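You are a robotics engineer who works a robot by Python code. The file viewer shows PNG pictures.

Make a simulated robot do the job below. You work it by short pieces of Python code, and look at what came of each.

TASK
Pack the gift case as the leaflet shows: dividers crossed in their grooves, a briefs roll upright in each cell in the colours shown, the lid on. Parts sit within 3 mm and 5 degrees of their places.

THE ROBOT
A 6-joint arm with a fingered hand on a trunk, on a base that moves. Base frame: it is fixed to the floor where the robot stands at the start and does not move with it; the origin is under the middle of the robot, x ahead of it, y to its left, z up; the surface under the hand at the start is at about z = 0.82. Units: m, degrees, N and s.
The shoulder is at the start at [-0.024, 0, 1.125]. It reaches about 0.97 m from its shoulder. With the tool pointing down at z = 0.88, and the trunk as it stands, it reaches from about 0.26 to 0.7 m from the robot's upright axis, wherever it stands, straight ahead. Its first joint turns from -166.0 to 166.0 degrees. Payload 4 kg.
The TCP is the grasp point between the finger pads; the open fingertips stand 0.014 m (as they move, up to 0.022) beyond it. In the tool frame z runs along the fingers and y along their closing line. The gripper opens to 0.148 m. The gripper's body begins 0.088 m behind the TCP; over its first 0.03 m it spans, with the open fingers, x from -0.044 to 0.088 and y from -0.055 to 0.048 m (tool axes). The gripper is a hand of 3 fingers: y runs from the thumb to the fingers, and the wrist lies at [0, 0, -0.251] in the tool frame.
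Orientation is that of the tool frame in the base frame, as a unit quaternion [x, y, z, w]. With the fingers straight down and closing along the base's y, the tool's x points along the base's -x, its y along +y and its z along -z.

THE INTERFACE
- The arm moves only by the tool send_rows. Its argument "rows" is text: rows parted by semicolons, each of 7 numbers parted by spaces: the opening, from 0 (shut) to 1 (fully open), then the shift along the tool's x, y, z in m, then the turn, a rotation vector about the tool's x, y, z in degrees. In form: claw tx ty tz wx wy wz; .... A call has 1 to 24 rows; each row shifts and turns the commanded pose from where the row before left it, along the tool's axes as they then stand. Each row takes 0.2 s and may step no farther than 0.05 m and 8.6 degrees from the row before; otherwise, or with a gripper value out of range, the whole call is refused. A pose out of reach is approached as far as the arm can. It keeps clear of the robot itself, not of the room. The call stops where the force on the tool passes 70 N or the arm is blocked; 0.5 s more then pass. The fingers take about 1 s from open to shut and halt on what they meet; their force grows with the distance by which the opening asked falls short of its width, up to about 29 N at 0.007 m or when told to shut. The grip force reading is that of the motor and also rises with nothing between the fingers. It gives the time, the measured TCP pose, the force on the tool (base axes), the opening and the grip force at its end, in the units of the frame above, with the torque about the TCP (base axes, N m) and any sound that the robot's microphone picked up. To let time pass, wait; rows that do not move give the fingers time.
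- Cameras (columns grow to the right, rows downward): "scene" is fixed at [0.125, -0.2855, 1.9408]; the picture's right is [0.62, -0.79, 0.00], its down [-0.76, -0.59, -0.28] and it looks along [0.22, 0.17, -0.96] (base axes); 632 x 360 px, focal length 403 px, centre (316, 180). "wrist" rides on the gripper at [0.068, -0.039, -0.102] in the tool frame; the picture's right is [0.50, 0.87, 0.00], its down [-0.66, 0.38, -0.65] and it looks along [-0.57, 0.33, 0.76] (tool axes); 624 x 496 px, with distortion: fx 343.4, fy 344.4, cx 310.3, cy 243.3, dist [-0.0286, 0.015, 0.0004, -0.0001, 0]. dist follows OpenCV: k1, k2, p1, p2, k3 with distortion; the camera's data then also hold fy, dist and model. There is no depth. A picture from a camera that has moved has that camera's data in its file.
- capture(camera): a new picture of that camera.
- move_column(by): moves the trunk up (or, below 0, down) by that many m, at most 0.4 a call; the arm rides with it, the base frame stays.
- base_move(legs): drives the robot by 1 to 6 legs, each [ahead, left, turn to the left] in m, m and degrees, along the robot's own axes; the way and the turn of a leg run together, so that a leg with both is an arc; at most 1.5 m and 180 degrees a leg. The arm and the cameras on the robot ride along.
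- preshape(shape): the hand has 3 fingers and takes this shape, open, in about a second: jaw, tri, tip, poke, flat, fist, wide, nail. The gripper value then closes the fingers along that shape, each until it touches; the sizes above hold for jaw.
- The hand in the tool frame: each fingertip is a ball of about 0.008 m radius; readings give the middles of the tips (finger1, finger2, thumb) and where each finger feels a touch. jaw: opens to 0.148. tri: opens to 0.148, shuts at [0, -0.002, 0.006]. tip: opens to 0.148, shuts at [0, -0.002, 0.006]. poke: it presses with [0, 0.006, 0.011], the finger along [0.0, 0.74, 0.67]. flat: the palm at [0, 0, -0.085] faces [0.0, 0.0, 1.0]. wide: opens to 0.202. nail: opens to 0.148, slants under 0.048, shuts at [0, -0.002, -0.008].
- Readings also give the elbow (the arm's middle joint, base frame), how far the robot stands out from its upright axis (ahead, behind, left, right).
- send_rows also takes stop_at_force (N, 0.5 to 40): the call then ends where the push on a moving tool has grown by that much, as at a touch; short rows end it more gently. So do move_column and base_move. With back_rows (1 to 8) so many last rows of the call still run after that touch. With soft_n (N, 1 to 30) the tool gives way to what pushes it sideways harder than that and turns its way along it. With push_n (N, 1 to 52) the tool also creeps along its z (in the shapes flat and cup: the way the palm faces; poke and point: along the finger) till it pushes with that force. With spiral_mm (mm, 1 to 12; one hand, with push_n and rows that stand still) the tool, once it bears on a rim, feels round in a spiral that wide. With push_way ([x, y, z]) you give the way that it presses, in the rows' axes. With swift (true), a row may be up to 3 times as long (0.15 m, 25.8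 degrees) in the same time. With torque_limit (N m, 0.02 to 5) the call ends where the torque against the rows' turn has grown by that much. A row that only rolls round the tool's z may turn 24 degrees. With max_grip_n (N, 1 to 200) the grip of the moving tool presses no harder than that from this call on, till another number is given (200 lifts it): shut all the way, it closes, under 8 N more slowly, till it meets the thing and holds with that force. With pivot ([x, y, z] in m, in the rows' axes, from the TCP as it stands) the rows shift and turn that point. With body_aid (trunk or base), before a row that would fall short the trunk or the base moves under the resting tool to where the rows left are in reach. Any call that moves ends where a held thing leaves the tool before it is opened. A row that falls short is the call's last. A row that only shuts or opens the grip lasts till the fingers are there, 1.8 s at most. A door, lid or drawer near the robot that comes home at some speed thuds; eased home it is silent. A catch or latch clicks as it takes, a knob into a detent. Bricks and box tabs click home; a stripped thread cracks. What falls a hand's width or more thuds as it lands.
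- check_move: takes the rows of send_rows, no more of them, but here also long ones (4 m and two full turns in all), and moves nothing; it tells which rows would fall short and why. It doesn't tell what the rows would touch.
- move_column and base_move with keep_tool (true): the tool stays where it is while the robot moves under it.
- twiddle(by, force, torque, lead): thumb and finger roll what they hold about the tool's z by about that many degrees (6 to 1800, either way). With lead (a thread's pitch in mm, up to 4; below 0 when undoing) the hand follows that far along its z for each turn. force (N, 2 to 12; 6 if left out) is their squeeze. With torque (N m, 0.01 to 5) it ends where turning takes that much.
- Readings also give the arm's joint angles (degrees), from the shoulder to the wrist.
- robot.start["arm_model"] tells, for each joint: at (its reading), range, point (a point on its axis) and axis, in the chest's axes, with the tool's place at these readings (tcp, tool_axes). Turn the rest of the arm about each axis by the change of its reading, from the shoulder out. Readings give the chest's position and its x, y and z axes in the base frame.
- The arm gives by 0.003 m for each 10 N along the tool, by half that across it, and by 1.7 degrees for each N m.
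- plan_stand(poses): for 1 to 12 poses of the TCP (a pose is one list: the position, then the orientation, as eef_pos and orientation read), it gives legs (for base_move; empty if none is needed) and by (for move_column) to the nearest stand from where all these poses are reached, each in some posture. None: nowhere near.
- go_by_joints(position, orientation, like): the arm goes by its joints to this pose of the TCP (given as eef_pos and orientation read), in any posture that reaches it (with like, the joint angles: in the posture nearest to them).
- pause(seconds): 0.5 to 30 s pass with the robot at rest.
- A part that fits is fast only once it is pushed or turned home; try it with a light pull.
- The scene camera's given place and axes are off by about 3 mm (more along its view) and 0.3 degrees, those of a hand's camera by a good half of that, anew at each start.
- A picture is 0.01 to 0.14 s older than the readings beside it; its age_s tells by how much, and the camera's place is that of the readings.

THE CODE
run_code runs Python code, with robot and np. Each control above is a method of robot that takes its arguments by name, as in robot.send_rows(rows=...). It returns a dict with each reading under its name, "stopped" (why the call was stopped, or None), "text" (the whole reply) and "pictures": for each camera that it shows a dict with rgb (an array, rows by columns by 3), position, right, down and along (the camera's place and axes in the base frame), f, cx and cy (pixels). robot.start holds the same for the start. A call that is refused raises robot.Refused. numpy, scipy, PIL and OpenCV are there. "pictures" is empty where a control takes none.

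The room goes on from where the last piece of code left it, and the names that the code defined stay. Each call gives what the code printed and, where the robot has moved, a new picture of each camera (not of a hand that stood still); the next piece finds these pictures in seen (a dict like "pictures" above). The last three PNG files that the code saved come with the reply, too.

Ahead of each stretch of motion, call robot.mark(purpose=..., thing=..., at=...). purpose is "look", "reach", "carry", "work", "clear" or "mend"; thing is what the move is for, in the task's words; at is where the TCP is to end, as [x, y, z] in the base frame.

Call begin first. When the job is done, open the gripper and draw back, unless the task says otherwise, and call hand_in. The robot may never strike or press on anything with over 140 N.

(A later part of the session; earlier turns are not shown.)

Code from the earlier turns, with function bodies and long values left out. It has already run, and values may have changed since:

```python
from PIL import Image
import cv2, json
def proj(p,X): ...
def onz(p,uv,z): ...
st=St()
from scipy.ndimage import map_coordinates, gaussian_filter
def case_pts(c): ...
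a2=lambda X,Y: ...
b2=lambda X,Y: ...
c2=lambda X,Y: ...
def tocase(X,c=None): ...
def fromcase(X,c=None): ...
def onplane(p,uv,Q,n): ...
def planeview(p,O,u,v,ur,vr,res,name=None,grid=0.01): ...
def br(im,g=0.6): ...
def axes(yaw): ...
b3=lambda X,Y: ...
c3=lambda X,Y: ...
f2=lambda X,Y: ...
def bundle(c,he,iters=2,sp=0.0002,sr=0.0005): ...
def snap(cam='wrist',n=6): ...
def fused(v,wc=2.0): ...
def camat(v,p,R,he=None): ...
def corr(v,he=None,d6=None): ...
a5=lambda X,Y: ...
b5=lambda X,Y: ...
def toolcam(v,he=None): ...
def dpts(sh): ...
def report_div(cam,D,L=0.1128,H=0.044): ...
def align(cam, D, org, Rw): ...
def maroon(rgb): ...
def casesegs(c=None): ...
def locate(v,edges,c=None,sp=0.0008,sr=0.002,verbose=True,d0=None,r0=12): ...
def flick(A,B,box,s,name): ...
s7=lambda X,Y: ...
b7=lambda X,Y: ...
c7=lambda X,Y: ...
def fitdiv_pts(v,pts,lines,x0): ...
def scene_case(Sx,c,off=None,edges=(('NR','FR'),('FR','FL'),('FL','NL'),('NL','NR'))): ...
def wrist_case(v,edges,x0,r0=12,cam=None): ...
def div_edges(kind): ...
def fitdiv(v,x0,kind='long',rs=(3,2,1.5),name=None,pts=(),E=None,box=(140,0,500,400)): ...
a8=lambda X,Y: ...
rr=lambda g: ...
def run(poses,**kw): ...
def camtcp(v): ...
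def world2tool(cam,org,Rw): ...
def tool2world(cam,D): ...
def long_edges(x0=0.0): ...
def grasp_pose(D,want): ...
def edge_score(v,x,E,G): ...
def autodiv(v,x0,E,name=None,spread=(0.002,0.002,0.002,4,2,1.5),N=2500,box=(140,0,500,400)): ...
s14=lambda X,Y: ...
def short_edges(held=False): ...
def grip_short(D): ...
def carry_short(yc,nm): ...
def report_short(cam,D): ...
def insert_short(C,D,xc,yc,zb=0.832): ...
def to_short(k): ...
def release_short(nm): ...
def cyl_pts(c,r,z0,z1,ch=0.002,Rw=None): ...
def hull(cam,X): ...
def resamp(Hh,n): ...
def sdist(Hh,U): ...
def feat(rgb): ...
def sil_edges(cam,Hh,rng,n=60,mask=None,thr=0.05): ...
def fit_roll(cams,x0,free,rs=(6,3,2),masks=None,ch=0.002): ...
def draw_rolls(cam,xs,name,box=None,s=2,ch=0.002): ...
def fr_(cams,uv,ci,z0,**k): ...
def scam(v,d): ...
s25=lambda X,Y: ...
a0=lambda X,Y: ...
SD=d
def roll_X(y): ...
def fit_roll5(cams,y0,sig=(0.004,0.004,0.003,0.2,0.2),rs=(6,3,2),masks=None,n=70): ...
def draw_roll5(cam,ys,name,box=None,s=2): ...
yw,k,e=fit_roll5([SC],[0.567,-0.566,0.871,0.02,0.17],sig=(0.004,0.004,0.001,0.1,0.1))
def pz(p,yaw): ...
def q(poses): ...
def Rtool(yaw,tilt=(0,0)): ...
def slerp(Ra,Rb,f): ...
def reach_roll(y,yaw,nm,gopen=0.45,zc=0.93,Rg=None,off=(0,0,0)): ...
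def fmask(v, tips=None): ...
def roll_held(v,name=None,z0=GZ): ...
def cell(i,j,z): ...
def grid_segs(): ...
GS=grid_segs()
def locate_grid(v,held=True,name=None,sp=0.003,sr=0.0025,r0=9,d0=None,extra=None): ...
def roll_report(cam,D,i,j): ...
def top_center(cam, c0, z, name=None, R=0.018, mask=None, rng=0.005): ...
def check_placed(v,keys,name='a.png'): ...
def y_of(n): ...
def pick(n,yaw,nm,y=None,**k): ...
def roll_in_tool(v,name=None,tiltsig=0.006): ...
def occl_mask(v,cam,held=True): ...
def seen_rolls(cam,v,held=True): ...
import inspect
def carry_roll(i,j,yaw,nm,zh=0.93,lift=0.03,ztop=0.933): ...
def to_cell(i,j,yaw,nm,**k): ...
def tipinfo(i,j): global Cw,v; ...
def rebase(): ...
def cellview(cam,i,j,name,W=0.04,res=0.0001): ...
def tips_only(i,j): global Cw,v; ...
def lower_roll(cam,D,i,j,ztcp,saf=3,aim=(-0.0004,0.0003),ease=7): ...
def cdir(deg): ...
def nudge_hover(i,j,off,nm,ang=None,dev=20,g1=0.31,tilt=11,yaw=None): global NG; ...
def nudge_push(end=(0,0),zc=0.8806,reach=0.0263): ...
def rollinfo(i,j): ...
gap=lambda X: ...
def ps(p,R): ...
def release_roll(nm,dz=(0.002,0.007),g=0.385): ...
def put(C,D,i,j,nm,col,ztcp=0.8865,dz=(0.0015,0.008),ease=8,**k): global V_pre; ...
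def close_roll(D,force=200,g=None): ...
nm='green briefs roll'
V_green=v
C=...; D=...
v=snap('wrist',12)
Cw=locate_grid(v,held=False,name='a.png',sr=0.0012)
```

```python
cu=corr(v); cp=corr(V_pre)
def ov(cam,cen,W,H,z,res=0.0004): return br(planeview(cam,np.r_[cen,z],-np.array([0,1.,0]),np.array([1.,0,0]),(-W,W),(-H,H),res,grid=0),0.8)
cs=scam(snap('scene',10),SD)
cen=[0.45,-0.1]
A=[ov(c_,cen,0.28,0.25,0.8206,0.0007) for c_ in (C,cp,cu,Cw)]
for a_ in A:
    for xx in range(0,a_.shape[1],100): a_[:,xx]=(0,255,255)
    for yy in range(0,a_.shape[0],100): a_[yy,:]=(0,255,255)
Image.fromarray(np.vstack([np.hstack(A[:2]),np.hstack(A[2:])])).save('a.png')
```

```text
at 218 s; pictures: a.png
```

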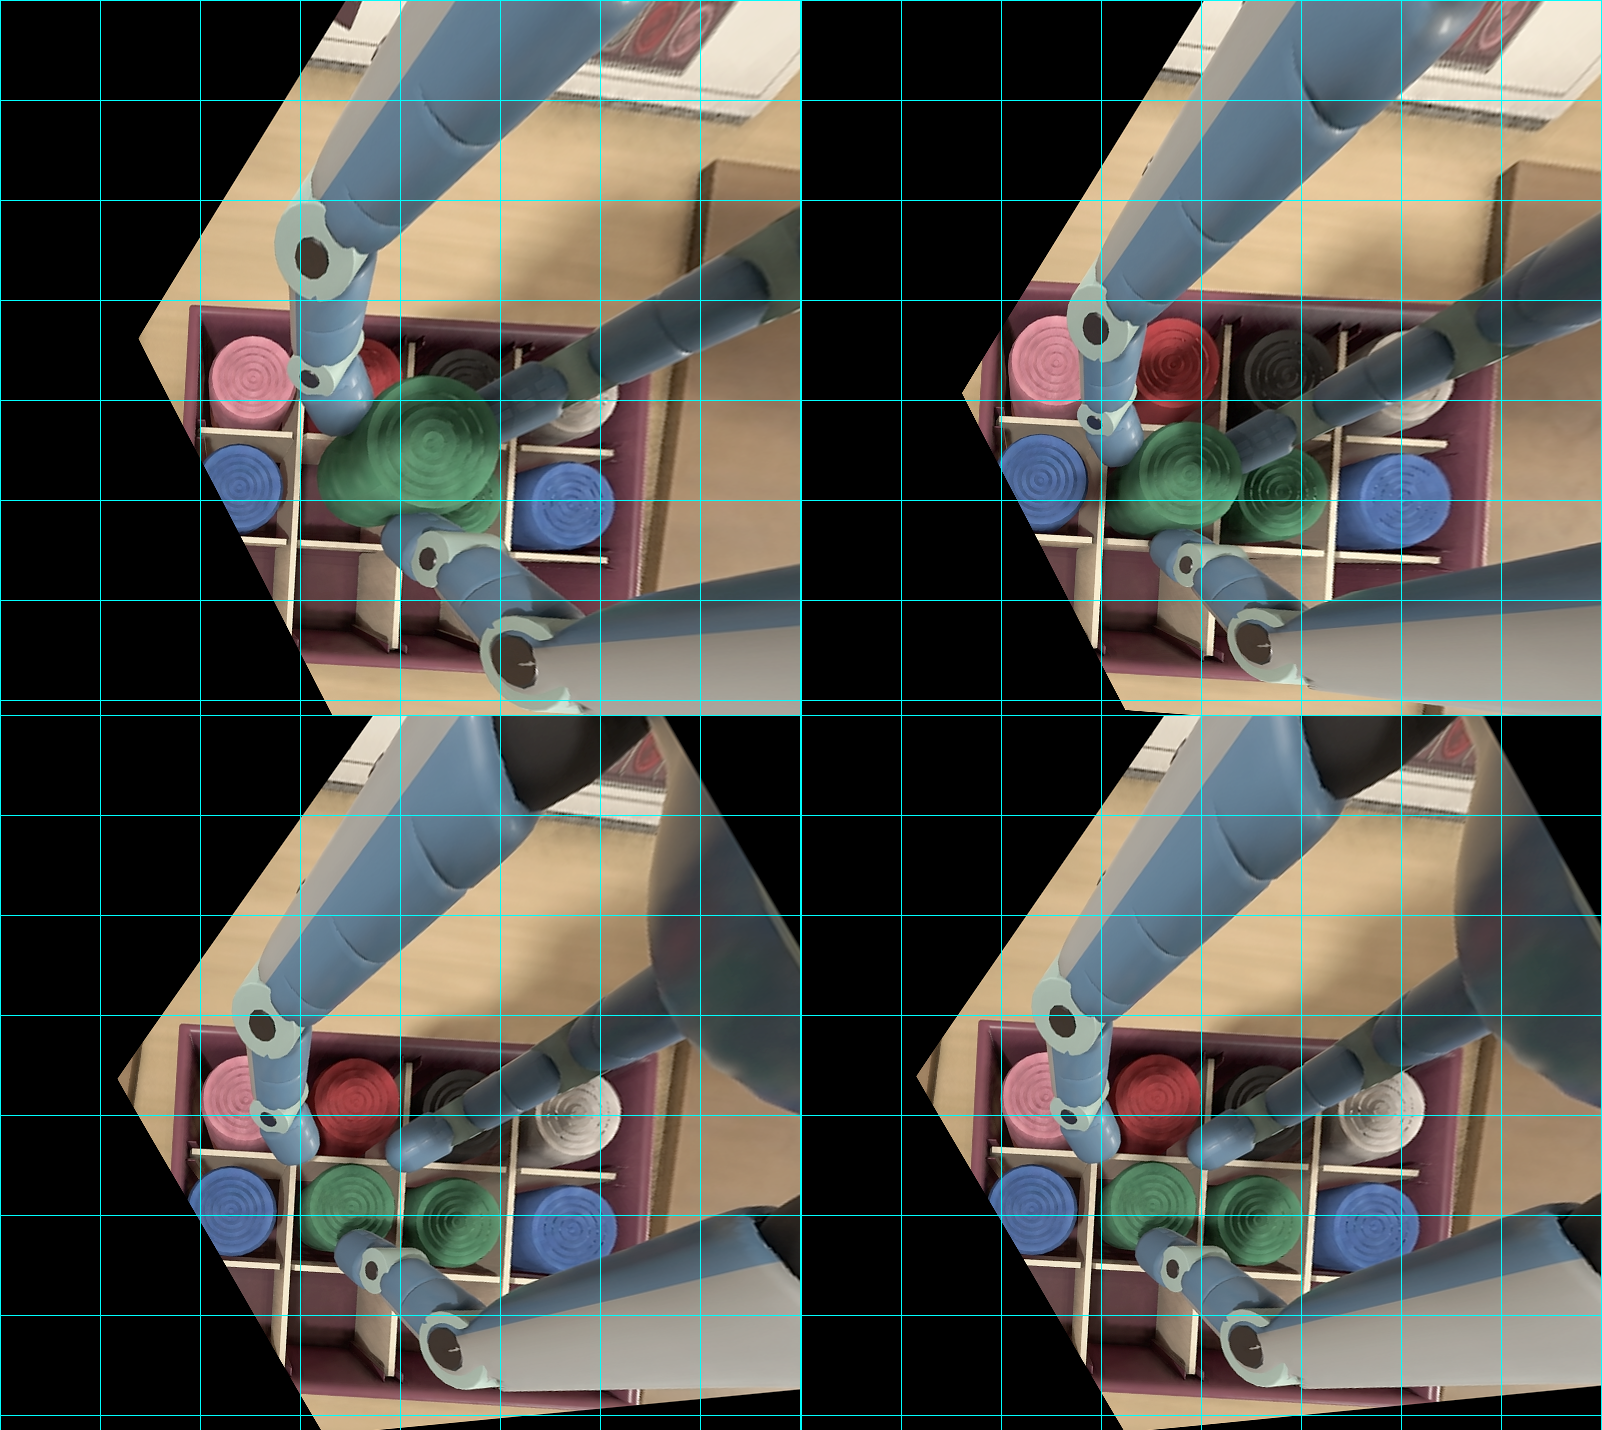

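```python
seen_rolls(Cw,v,False)
r=nudge_push(zc=0.8812,reach=0.0262)
seen_rolls(Cw,v,False)
```

```text
(1, 1.5) pink off [-0.6 -1.7] score 0.55 slope [0.54 0.03]
   (1, 0.5) red off [ 1.5 -1.3] score 0.51 slope [ 0.55 -0.38]
   (1, -1.5) white off [0.5 0.1] score 0.38 slope [ 0.55 -1.19]
   (0, -0.5) green off [0.1 0.9] score 0.53 slope [ 0.13 -0.77]
   (0, 1.5) blue off [-1.2  2.1] score 0.66 slope [0.13 0.05]
   (0, 0.5) green off [ 4.2 -2.1] score 0.51 slope [ 0.16 -0.39]
t=219.4 p=[ 0.352  -0.0341  0.8924] yaw=-90.46 tilt=(-5.40,9.59) F=[0.3, -0.5, 0.2] T=[-0.02, -0.03, -0.03] w=0.0460 gf=0.2 stop=None
   err mm [2.3 0.9 1.7] rot [ 0.13 -0.06  0.21] q [-39.9, 32.1, 0.0, 106.6, 10.6, 35.4, 23.2] tips [[0.0269, 0.0143, 0.0055], [-0.0268, 0.0157, 0.0065], [-0.0001, -0.0305, 0.0059]]
    touch: [-, [-0.0286, 0.0123, 0.0159], -]
grid d [-0.   0.1  0.7] [-0.03 -0.76  0.18] n 99 med 0.15 sd [0.08 0.07 0.09]
[[ 16.6  36.6 890.5]
 [ 20.6 -16.  880.5]
 [-26.6   7.2 889.2]]
roll [ 2.2 -0.3  0. ] 0.51
   (1, 0.5) red off [ 1.2 -1.7] score 0.43 slope [ 0.64 -0.43]
   (1, -1.5) white off [-3.7 -1.8] score 0.39 slope [ 0.61 -1.28]
   (0, -0.5) green off [-0.   1.1] score 0.55 slope [ 0.21 -0.83]
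   (0, 1.5) blue off [-1.5  2.2] score 0.65 slope [0.2  0.02]
   (0, 0.5) green off [ 2.2 -0.3] score 0.51 slope [ 0.23 -0.42]
at 219 s; pictures: scene, wrist, a.png
```

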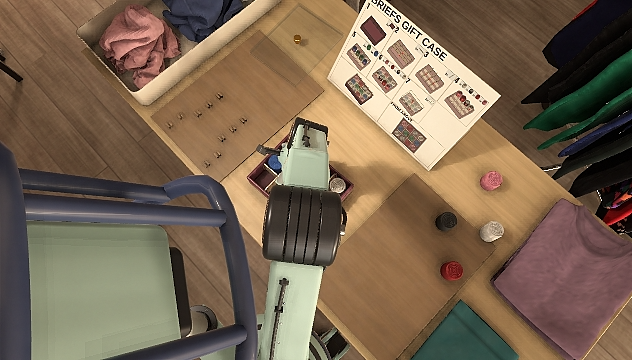

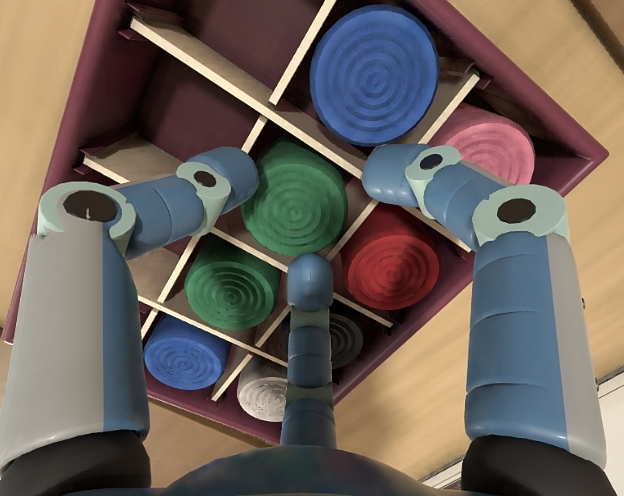

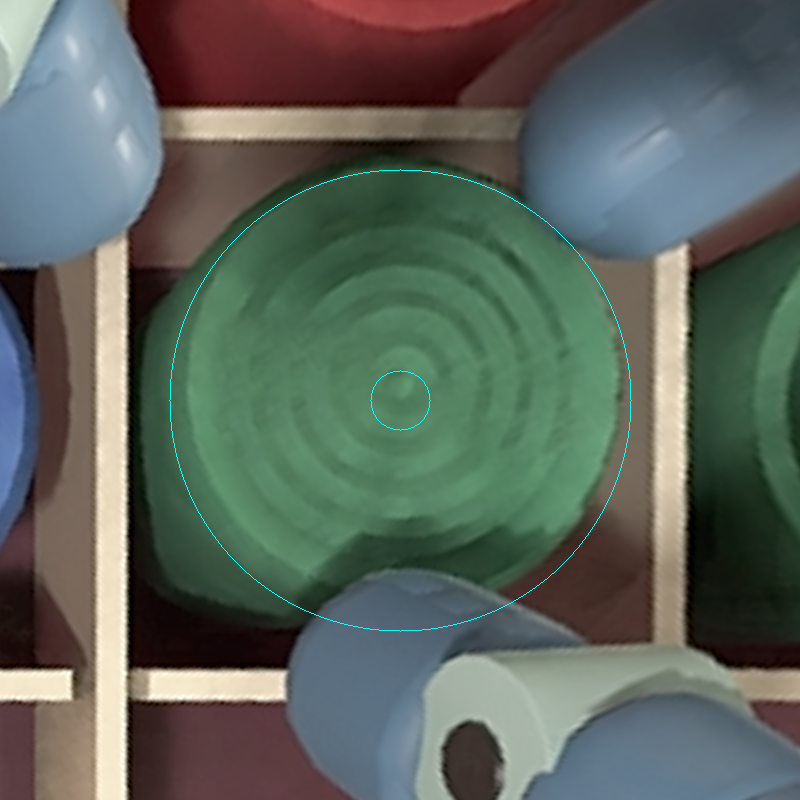

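```python
p0=st.p.copy(); dv=cdir(168)*0.0018
r=run([(p0+dv*k/2,st.R,st.g) for k in range(1,3)],stop_at_force=4)
rollinfo(0,0.5)
```

```text
t=220.2 p=[ 0.3493 -0.0344  0.891 ] yaw=-90.46 tilt=(-5.40,9.59) F=[0.5, 0.7, -0.3] T=[0.0, 0.0, -0.01] w=0.0459 gf=0.0 stop=None
   err mm [1.4 0.2 0.3] rot [ 0.13 -0.06  0.21] q [-40.1, 32.0, 0.0, 106.9, 10.6, 35.3, 23.4] tips [[0.0269, 0.0143, 0.0055], [-0.0268, 0.0157, 0.0065], [-0.0001, -0.0305, 0.0059]]
grid d [0.3 0.2 1.2] [-0.08 -0.76  0.15] n 97 med 0.16 sd [0.08 0.07 0.1 ]
[[ 14.8  37.  890.5]
 [ 18.8 -15.7 880.5]
 [-28.4   7.6 889.3]]
roll [0.6 0.9 0. ] 0.5
at 220 s; pictures: scene, wrist, a.png
```

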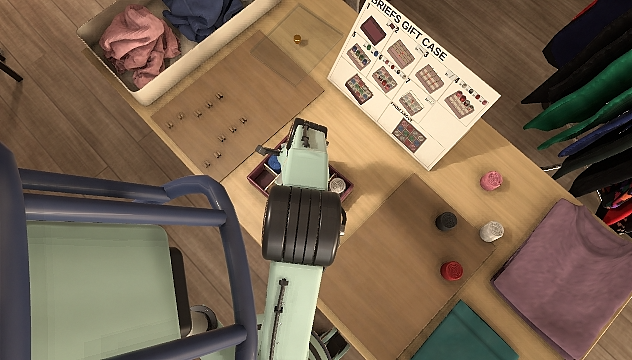

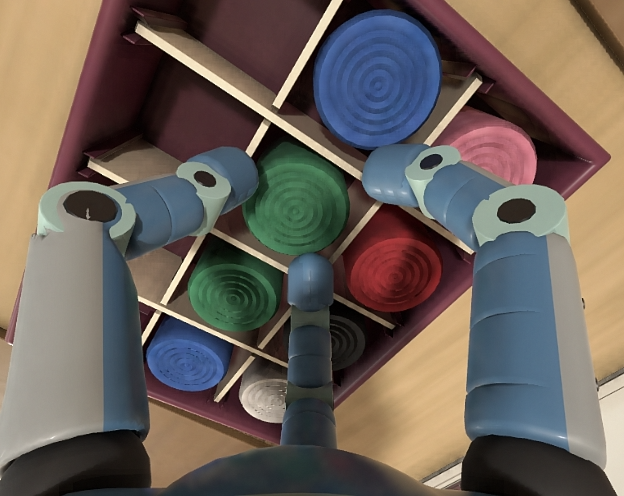

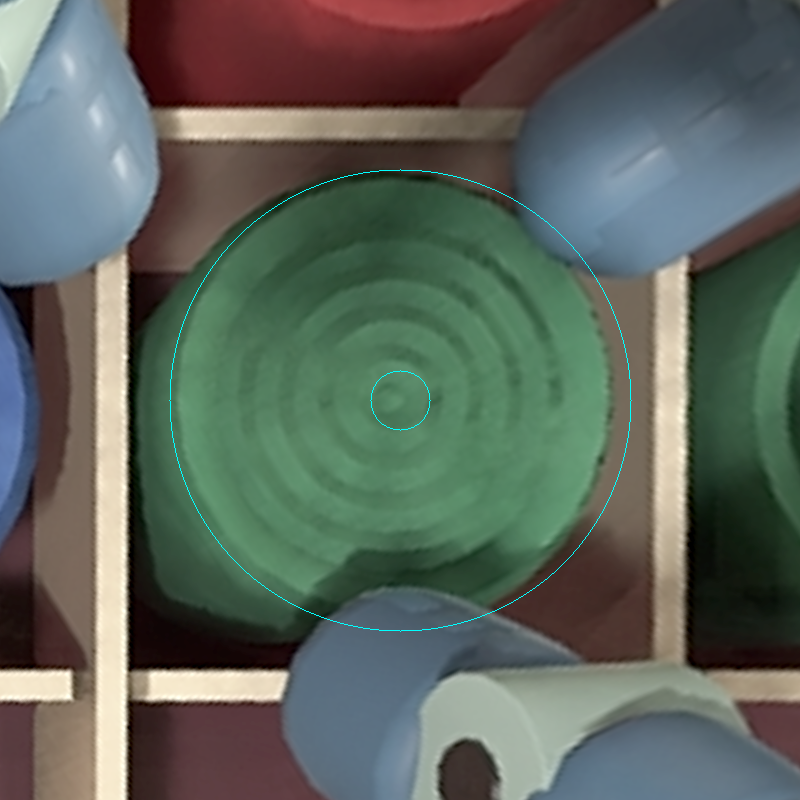

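```python
def prof_x(cam,y,z=0.8206,x0=0.60,x1=0.67):
    xs=np.arange(x0,x1,0.0002); L=cam['rgb'].astype(float).mean(2); out=0
    for dy in np.linspace(-0.008,0.008,9):
        uv=proj(cam,np.c_[xs+0.133*dy,np.full_like(xs,y+dy),np.full_like(xs,z)]); out=out+map_coordinates(L,[uv[:,1],uv[:,0]],order=1,mode='constant')/9
    g=np.gradient(gaussian_filter(out,5)); return round(xs[np.argmax(g)],4)
Cp=locate_grid(V_pre)
for nmm,c_ in (('C corr',C),('pre raw',corr(V_pre)),('pre corr',Cp),('now raw',corr(v)),('now corr',Cw),('green raw',corr(V_green)),('scene',cs)):
    print(nmm,[prof_x(c_,y) for y in (0.0,-0.02,-0.23,-0.26,-0.29)])
print(st.last['chest axes'],st.last['chest position'],st.last['robot x, y, heading'])
Image.fromarray(br(cv2.resize(cs['rgb'][120:250,230:380],None,fx=8,fy=8,interpolation=cv2.INTER_CUBIC),0.8)).save('b.png')
```

```text
grid d [1.  0.  0.9] [-0.05 -0.42  0.06] n 78 med 0.19 sd [0.1  0.08 0.09]
C corr [np.float64(0.6174), np.float64(0.6054), np.float64(0.634), np.float64(0.6302), np.float64(0.626)]
pre raw [np.float64(0.6), np.float64(0.6), np.float64(0.6312), np.float64(0.6278), np.float64(0.6238)]
pre corr [np.float64(0.6), np.float64(0.6), np.float64(0.6638), np.float64(0.6366), np.float64(0.6326)]
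now raw [np.float64(0.6), np.float64(0.6194), np.float64(0.6294), np.float64(0.6252), np.float64(0.6078)]
now corr [np.float64(0.6), np.float64(0.6278), np.float64(0.6406), np.float64(0.6368), np.float64(0.6022)]
green raw [np.float64(0.6), np.float64(0.6), np.float64(0.6612), np.float64(0.6172), np.float64(0.6132)]
scene [np.float64(0.656), np.float64(0.6532), np.float64(0.6248), np.float64(0.6206), np.float64(0.6166)]
[[0.9821, -0.1343, -0.1322], [0.1355, 0.9908, 0.0], [0.131, -0.0179, 0.9912]] [-0.0741, -0.3303, 1.1296] [-0.0224, -0.3422, -7.9]
at 220 s; pictures: b.png
```

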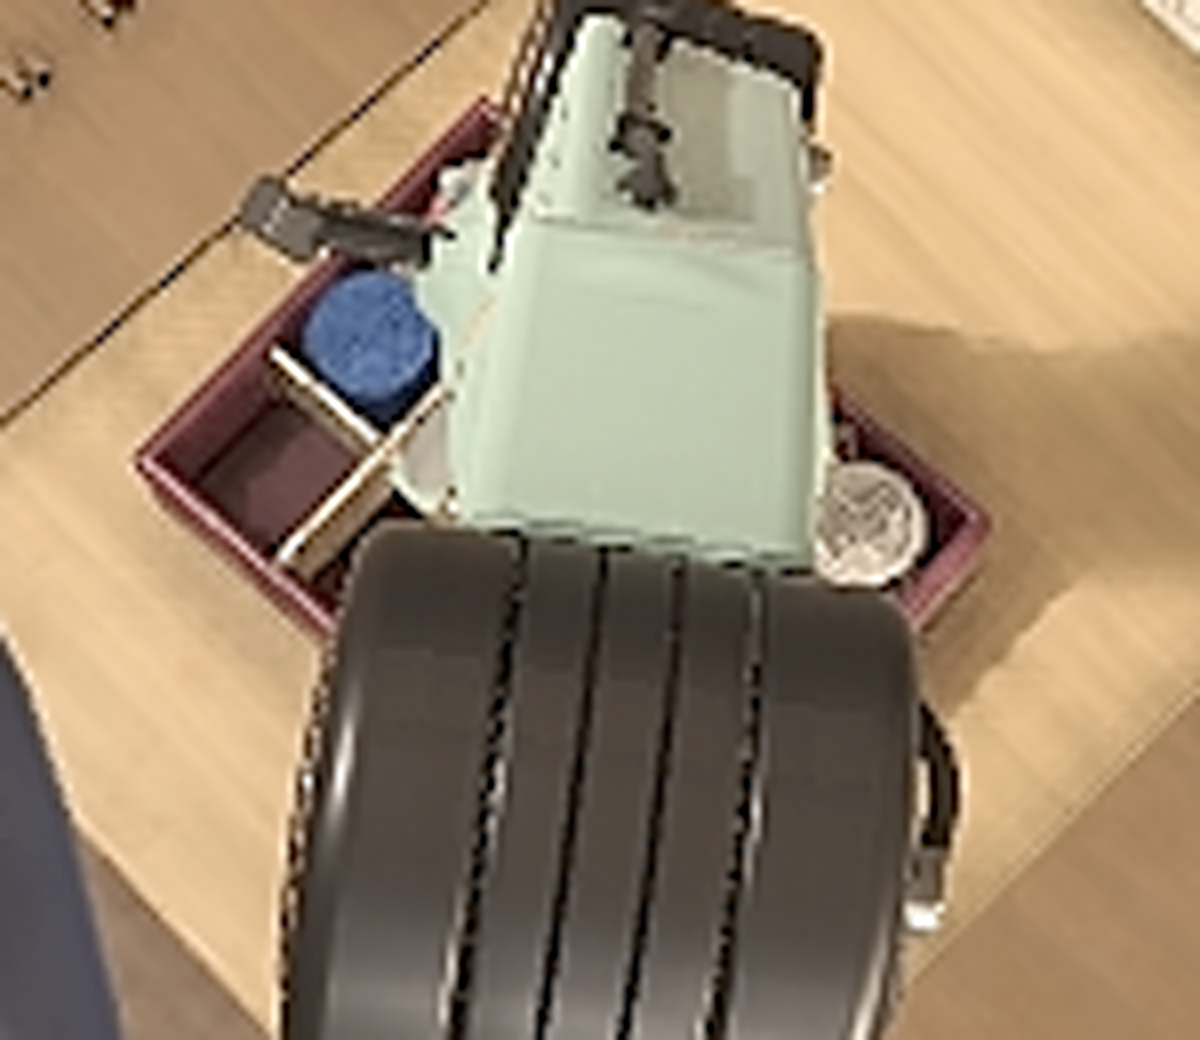

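```python
locate_grid0=locate_grid
src=inspect.getsource(locate_grid0)
src=src.replace("def locate_grid(v,held=True,name=None,sp=0.003,sr=0.0025,","def locate_grid(v,held=True,name=None,sp=0.003,sr=0.002,")
src=src.replace("if pts: E.append((A,B,pts))\n        cc","if pts: E.append((A,B,pts)); ID.append((a,b,n,nw))\n        cc")
src=src.replace("m=occl_mask(v,cam,held); E=[]","m=occl_mask(v,cam,held); E=[]; ID=[]")
src=src.replace("    cam=corr(v,None,d); sd=","""    def sh(a,n,nw,e):
        if n[0]: k=int(a[0]>0); t=a[1]/0.11
        else: k=2+int(round(a[1]/PIT))+1; t=a[0]/0.082
        return nw*(e[2*k]*(1-t)+e[2*k+1]*(1+t))/2
    def f2(x):
        cam=corr(v,None,x[:6]); out=[]
        for k,(A,B,e) in enumerate(E):
            if k<len(ID): a,b,n,nw=ID[k]; A=A+sh(a,n,nw,x[6:]); B=B+sh(b,n,nw,x[6:])
            out.append(line_res(cam,A,B,e)/0.6)
        return np.concatenate(out+[x[6:]/0.0003,x[:3]/np.array([sp,sp,0.0015]),x[3:6]/np.array([sr,sr,sr*1.5])*2])
    o=least_squares(f2,np.r_[d,np.zeros(10)],loss='soft_l1',x_scale=0.001); d=o.x[:6]; print('dividers',(o.x[6:]*1000).round(1).reshape(5,2).tolist(),end=' ')
    cam=corr(v,None,d); sd=""")
src=src.replace("(sd[:3]*1000)","(sd[:3]*1000)")
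exec(src)
Cw=locate_grid(v,held=False); seen_rolls(Cw,v,False)
Cp=locate_grid(V_pre)
print([prof_x(c_,-0.26) for c_ in (Cw,Cp)])
```

```text
dividers [[0.3, 0.8], [0.5, 0.6], [0.1, 0.1], [-0.1, -0.1], [-0.3, -0.2]] grid d [1.2 0.  1.5] [-0.04 -0.04  0.07] n 107 med 0.08 sd [0.12 0.18 0.11]
   (1, 0.5) red off [ 1.9 -1.3] score 0.48 slope [ 0.64 -0.43]
   (0, -1.5) blue off [ 0.6 -1.5] score 0.47 slope [ 0.21 -1.28]
   (0, -0.5) green off [0.5 0.4] score 0.53 slope [ 0.21 -0.84]
   (0, 1.5) blue off [-0.7  2.2] score 0.68 slope [0.2  0.02]
   (0, 0.5) green off [1.1 0.7] score 0.51 slope [ 0.21 -0.41]
dividers [[0.3, 0.7], [0.4, 0.3], [0.2, 0.2], [-0.1, -0.1], [-0.2, -0.1]] grid d [ 1.5 -0.1  1.1] [-0.02 -0.04  0.03] n 88 med 0.08 sd [0.1  0.18 0.1 ]
[np.float64(0.63), np.float64(0.6324)]
at 220 s; pictures: none, as the robot has not moved
```

```python
nm='dark briefs roll'
res=pick('darkF',-72,nm,zc=0.922,off=(-0.002,-0.001,0),gopen=0.44)
if res: v,D=res; V_dark=v
print(yw)
```

```text
t=223.6 p=[ 0.5048 -0.452   0.8731] yaw=-72.02 tilt=(-0.09,0.07) F=[0.1, -0.2, -0.7] T=[-0.01, 0.0, 0.01] w=0.0639 gf=0.1 stop=None
   err mm [1.5 0.4 0.5] rot [ 0.07  0.09 -0.02] q [4.4, 39.4, 0.0, 90.3, 1.0, 42.7, -30.9] tips [[0.0361, 0.0205, 0.0063], [-0.0348, 0.0201, 0.0064], [-0.0001, -0.0398, 0.0065]]
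roll in tool [ 1.4 -1.6 -2.5] [ 0.1 -0.2  0. ] n 100 med 0.15 centre px diff [-0.4  2.4]
[ 0.5661 -0.5653  0.871  -0.0013  0.2158]
at 224 s; pictures: scene, wrist, a.png
```

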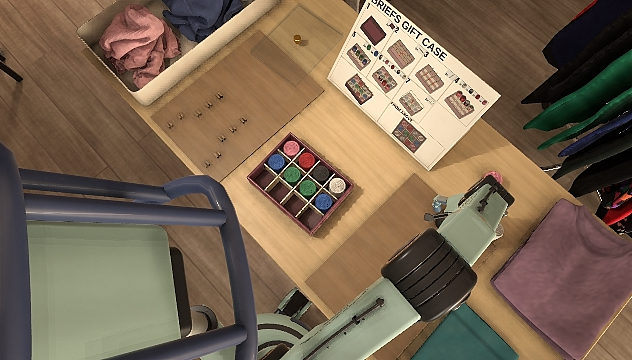

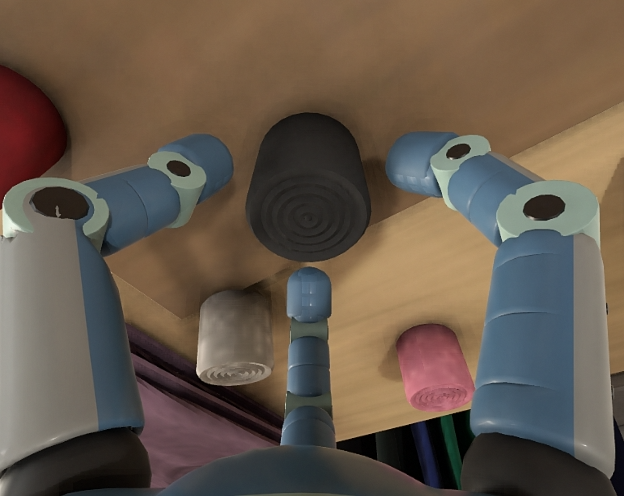

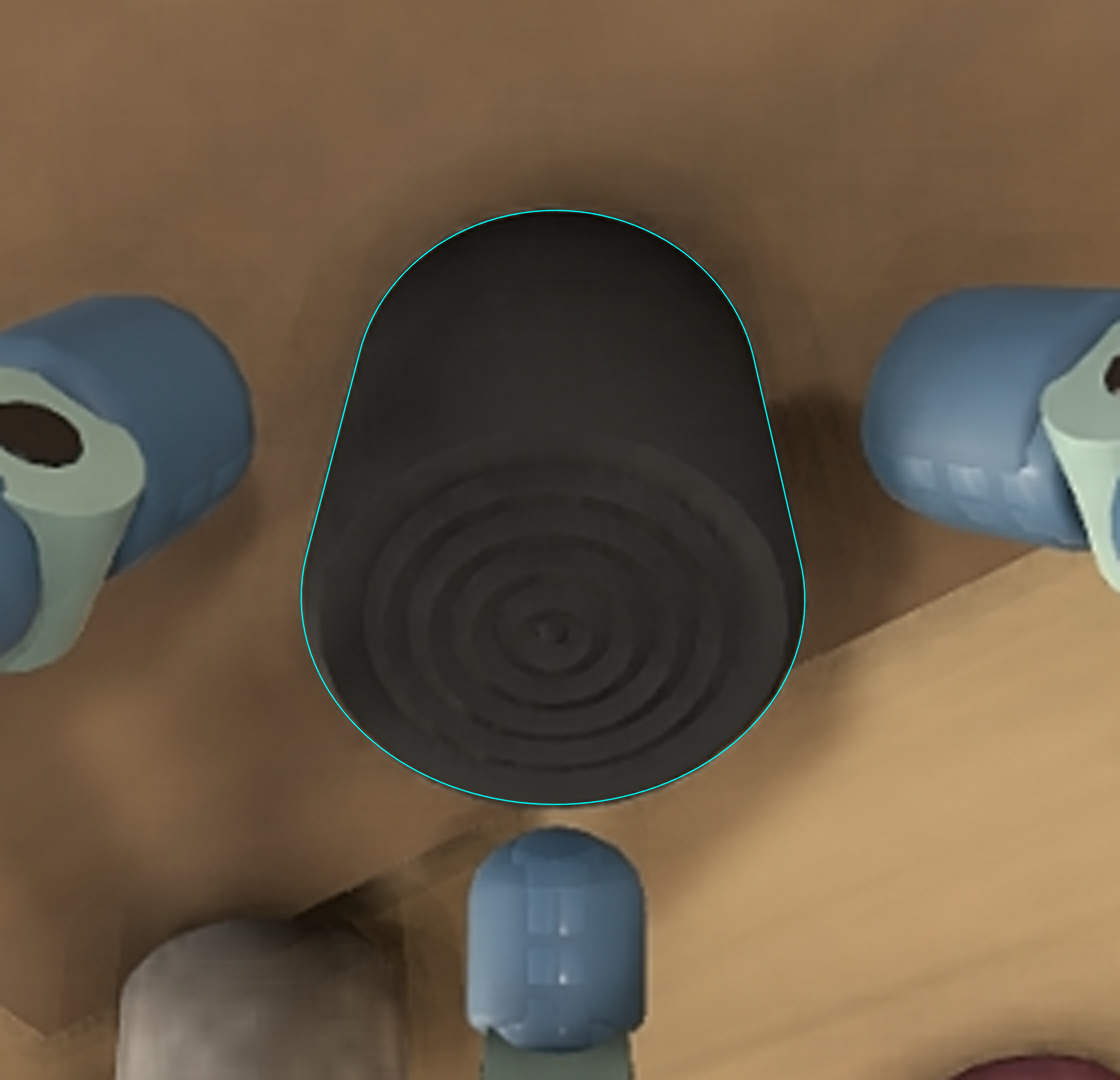

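```python
cd=corr(V_dark); md=fmask(V_dark)
yw2,k,e=fit_roll5([cd],yw,masks=[md],n=100); print('white',yw2,k,e)
yp,k,e=fit_roll5([cd],y_of('pinkF'),sig=(0.004,0.004,0.001,0.01,0.01),masks=[md],n=100); print('pink',yp,k,e)
draw_roll5(cd,[yw2,yp],'c.png',(170,260,500,440),4)
ok=close_roll(D*[0.8,0.8,1,1,1,1],20); print(ok)
if ok:
    res=to_cell(-1,0.5,-36,nm,zh=0.931,ztop=0.934)
    if res: v,D,C=res
```

```text
white [ 0.5603 -0.5627  0.8732  0.0212  0.2318] 103 0.2626294612037837
pink [ 0.6777 -0.4884  0.8694 -0.     -0.0011] 57 0.17286682908468076
t=225.0 p=[ 0.5051 -0.4502  0.8734] yaw=-72.02 tilt=(-0.09,0.07) F=[-0.2, 0.2, 1.0] T=[-0.02, 0.02, -0.01] w=0.0439 gf=20.3 stop=None
   err mm [3.4 1.5 1.3] rot [ 0.07  0.09 -0.02] q [4.3, 39.3, 0.0, 90.7, 1.0, 42.4, -30.7] tips [[0.0235, 0.0145, 0.0046], [-0.024, 0.0136, 0.005], [0.0001, -0.0305, 0.0047]]
    touch: [[0.0198, 0.0109, 0.0044], [-0.0194, 0.0113, 0.0051], [0.0009, -0.0249, 0.0052]]
True
t=229.0 p=[ 0.2898 -0.0384  0.9312] yaw=-35.64 tilt=(0.11,-0.04) F=[0.7, -0.3, -0.7] T=[-0.01, 0.0, 0.02] w=0.0433 gf=19.9 stop=None
   err mm [1.  1.2 0.2] rot [-0.04 -0.11  0.36] q [-50.4, 23.3, 0.0, 115.4, -9.9, 36.9, -4.0] tips [[0.0235, 0.0145, 0.0046], [-0.0228, 0.0143, 0.0049], [-0.0005, -0.0289, 0.005]]
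    touch: [[0.0206, 0.0108, 0.0047], [-0.0191, 0.0112, 0.0053], [0.0011, -0.0238, 0.0051]]
held roll top [ 0.  -0.8 -4.4] tilt [-0.3 -0.1] bottom [-0.  -0.5 42.6] n 78 med 0.22
dividers [[0.0, 0.0], [0.1, 0.1], [0.3, 0.1], [-0.1, -0.3], [-0.3, -0.3]] grid d [-0.1 -0.6  0.6] [-0.03 -0.01  0.15] n 85 med 0.09 sd [0.32 0.15 0.15]
vs cell: top [ -0.1  -1.  936.6] bottom [  0.2  -0.8 889.6] tcp [  0.4  -0.3 932.2]
   (0, -0.5) green off [0.  0.1] score 0.58 slope [ 0.83 -0.38]
at 229 s; pictures: scene, wrist, c.png, a.png, b.png
```

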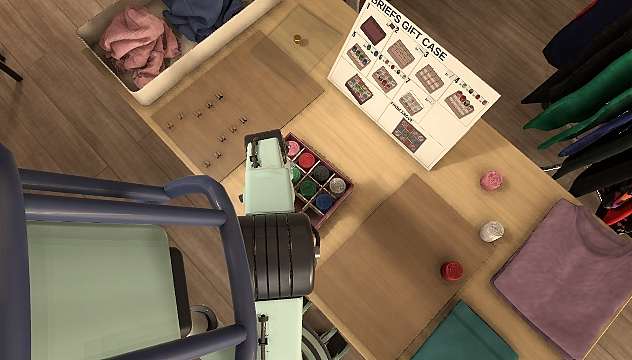

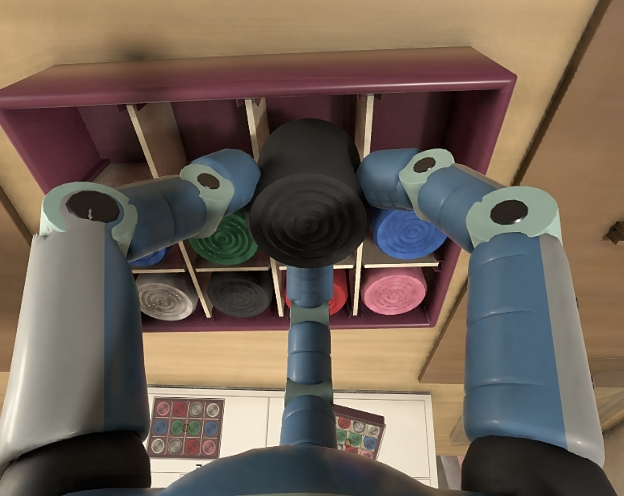

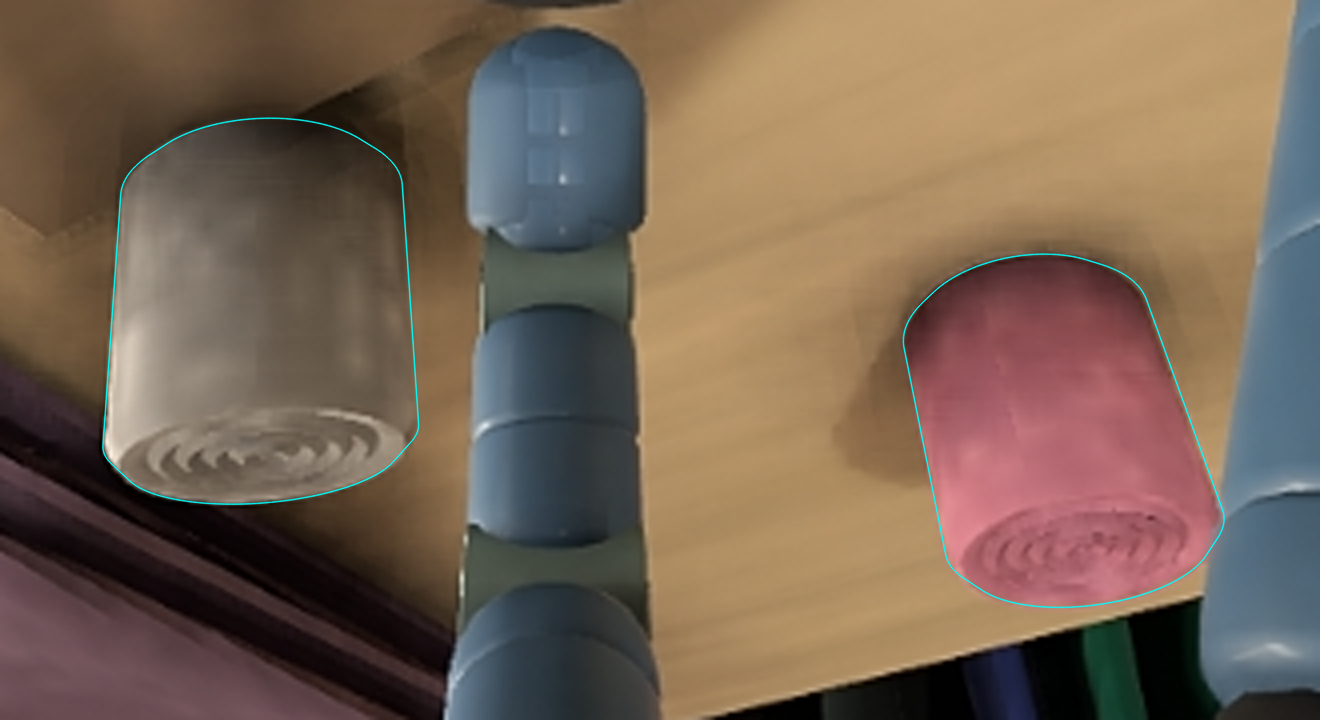

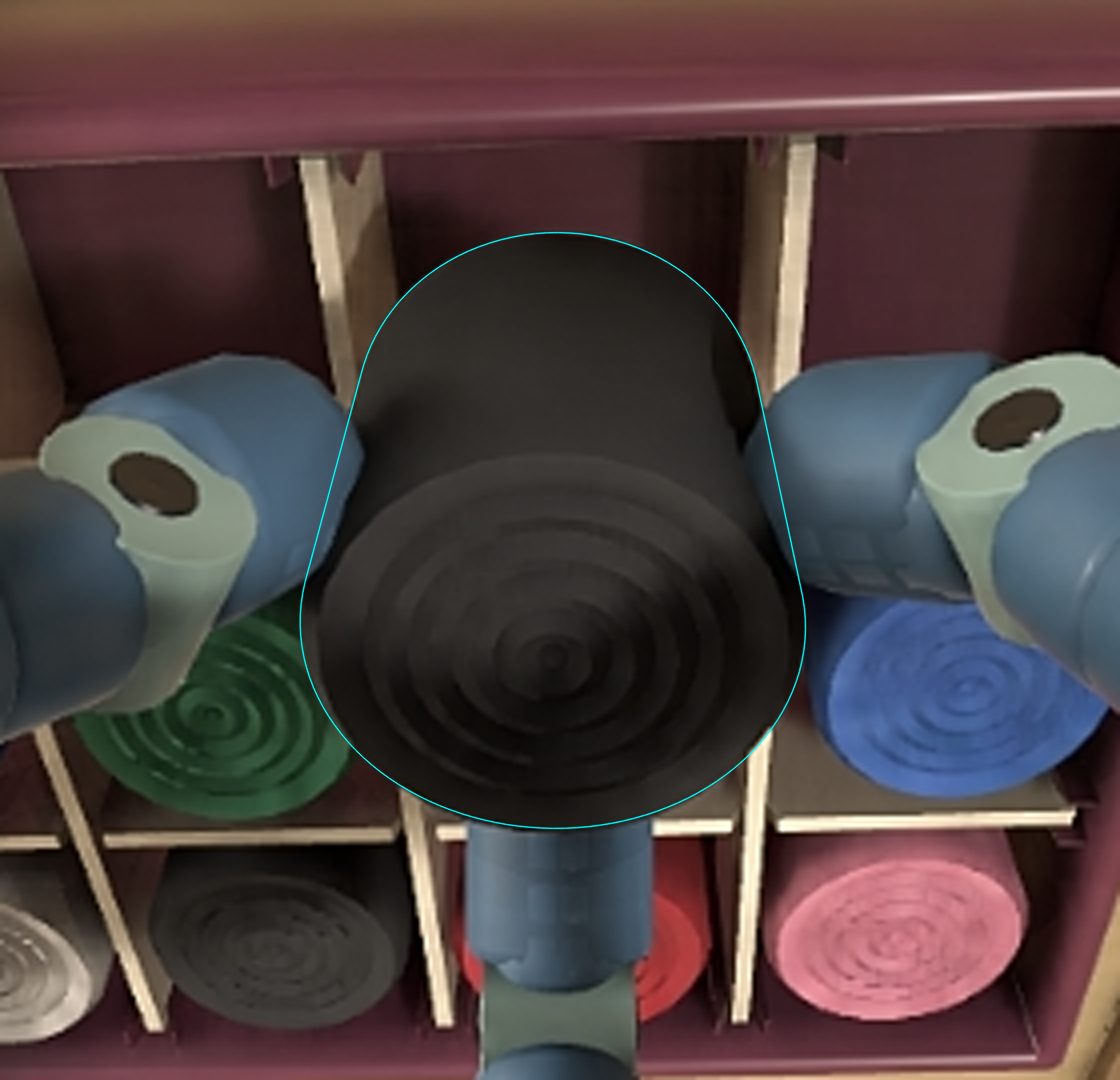

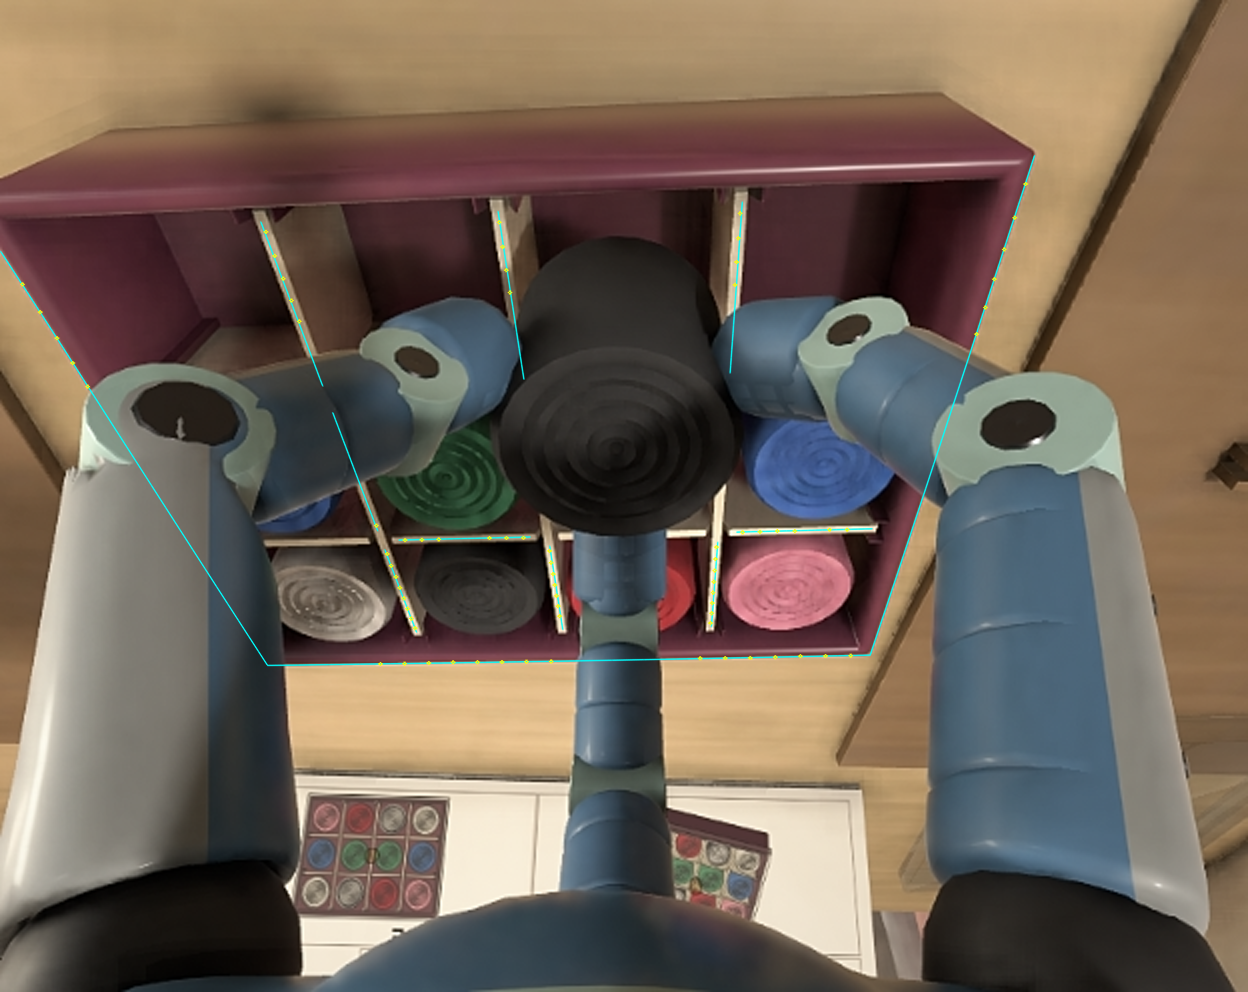

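```python
print(put(C,D,-1,0.5,nm,'dark',ztcp=0.8893,aim=(-0.0003,0.0),dz=(0.002,0.008)))
```

```text
t=231.3 p=[ 0.2904 -0.0386  0.8887] yaw=-35.64 tilt=(0.00,0.00) F=[0.0, 0.9, 0.0] T=[0.0, 0.02, -0.04] w=0.0433 gf=8.3 stop=None
   err mm [2.  0.1 0.6] rot [0.   0.   0.36] q [-49.8, 28.5, 0.0, 115.8, -11.2, 31.3, -2.9] tips [[0.0247, 0.0138, 0.005], [-0.0249, 0.013, 0.0057], [-0.0002, -0.03, 0.0066]]
    touch: [[0.02, 0.0107, 0.0053], [-0.0194, 0.0099, 0.0062], [0.0011, -0.0251, 0.0065]]
dividers [[-0.0, -0.1], [0.0, 0.0], [0.3, 0.0], [-0.1, -0.2], [-0.2, -0.3]] grid d [ 0.7 -0.4  0.7] [-0.03  0.01  0.1 ] n 70 med 0.08 sd [0.28 0.14 0.15]
vs cell: top [  0.7  -0.3 893.7] bottom [  0.9  -0.2 846.7] tcp [  1.2   0.4 889.4]
t=232.2 p=[ 0.2911 -0.0391  0.896 ] yaw=-35.64 tilt=(0.04,0.11) F=[-0.4, -0.5, -0.2] T=[0.02, 0.01, -0.02] w=0.0574 gf=0.1 stop=None
   err mm [ 2.7 -0.4 -0.1] rot [ 0.11 -0.04  0.36] q [-49.9, 27.6, 0.0, 115.8, -11.0, 32.2, -3.1] tips [[0.031, 0.0173, 0.0057], [-0.0315, 0.0179, 0.0057], [0.0003, -0.0374, 0.0055]]
dividers [[-0.1, -0.0], [0.1, -0.0], [0.2, 0.0], [0.0, -0.3], [-0.2, -0.3]] grid d [ 0.5 -0.4  0.8] [-0.01  0.    0.1 ] n 104 med 0.09 sd [0.26 0.14 0.16]
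(-1, 0.5) dark off mm [-3.1 -0. ] score 0.43
   (1, 1.5) pink off [-3.4  1.1] score 0.42 slope [1.48 0.42]
   (1, -0.5) dark off [-1.3  0.3] score 0.42 slope [ 1.5  -0.49]
   (0, -0.5) green off [0.1 0.3] score 0.58 slope [ 1.06 -0.49]
   (0, 1.5) blue off [-1.1  1.7] score 0.52 slope [1.05 0.43]
   (-1, 0.5) dark off [-3.1 -0. ] score 0.43 slope [ 0.58 -0.04]
[-3.1 -0. ]
at 232 s; pictures: scene, wrist, c.png
```

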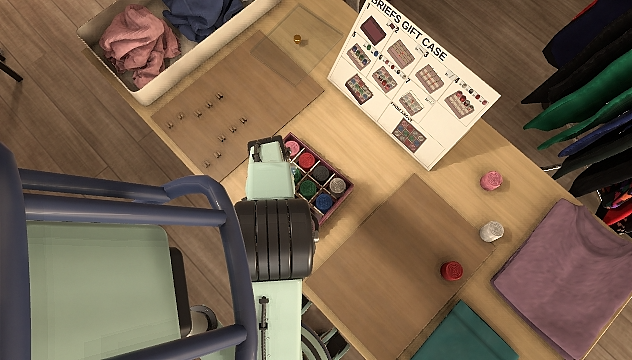

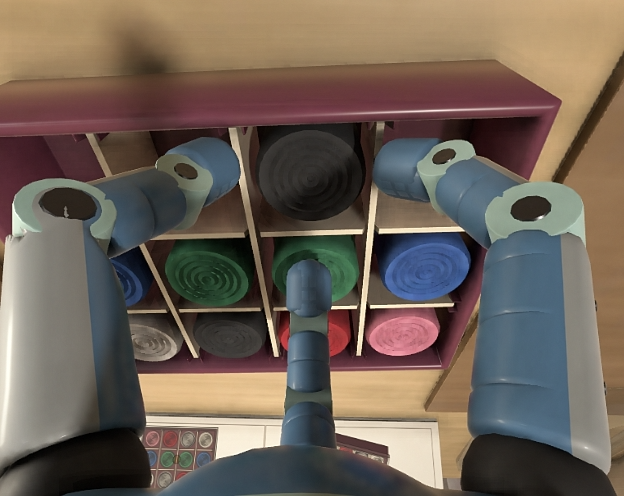

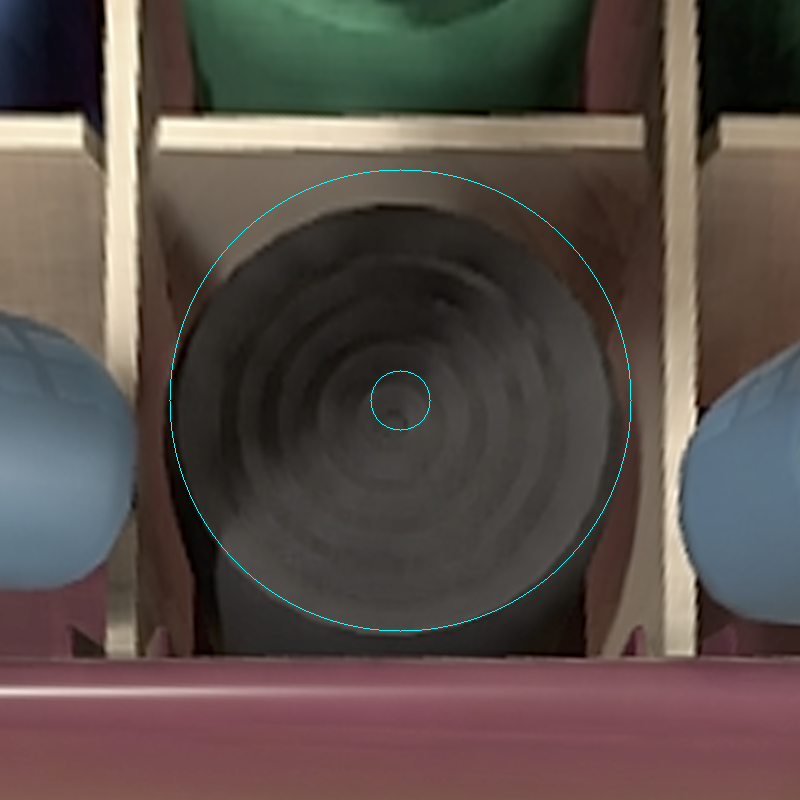

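```python
cs=scam(snap('scene',10),SD)
print([onz(cs,u,0.84).round(3) for u in ((491,280),(525,240),(560,201))])
yw3,k,e=fit_roll5([cd,cs],yw,sig=(0.004,0.004,0.0007,0.1,0.1),masks=[md,None],n=100); print('white',yw3,k,e)
nm='white briefs roll'
yy=np.array([0.5635,-0.5648,0.8713,0.012,0.222])
res=pick('whiteT',-76,nm,y=yy,zc=0.922,off=(-0.001,-0.0005,0),gopen=0.45)
if res: v,D=res
```

```text
[array([ 0.451, -0.635,  0.84 ]), array([ 0.601, -0.653,  0.84 ]), array([ 0.758, -0.676,  0.84 ])]
white [ 0.5608 -0.5635  0.8722 -0.0025  0.2139] 202 0.5191347897648754
t=236.2 p=[ 0.5657 -0.5642  0.8692] yaw=-76.41 tilt=(-12.50,0.66) F=[-0.9, 0.0, 0.4] T=[-0.03, 0.03, 0.01] w=0.0663 gf=0.0 stop=None
   err mm [3.7 1.1 1.7] rot [-0.03 -0.12 -0.02] q [11.6, 64.5, 0.0, 39.7, -2.1, 80.5, -32.9] tips [[0.0346, 0.02, 0.0065], [-0.0361, 0.0206, 0.0053], [0.0, -0.0412, 0.0061]]
roll in tool [ 0.9 -1.9 -3.4] [0.9 0.9 0. ] n 102 med 0.26 centre px diff [0.8 2.6]
at 236 s; pictures: scene, wrist, a.png
```

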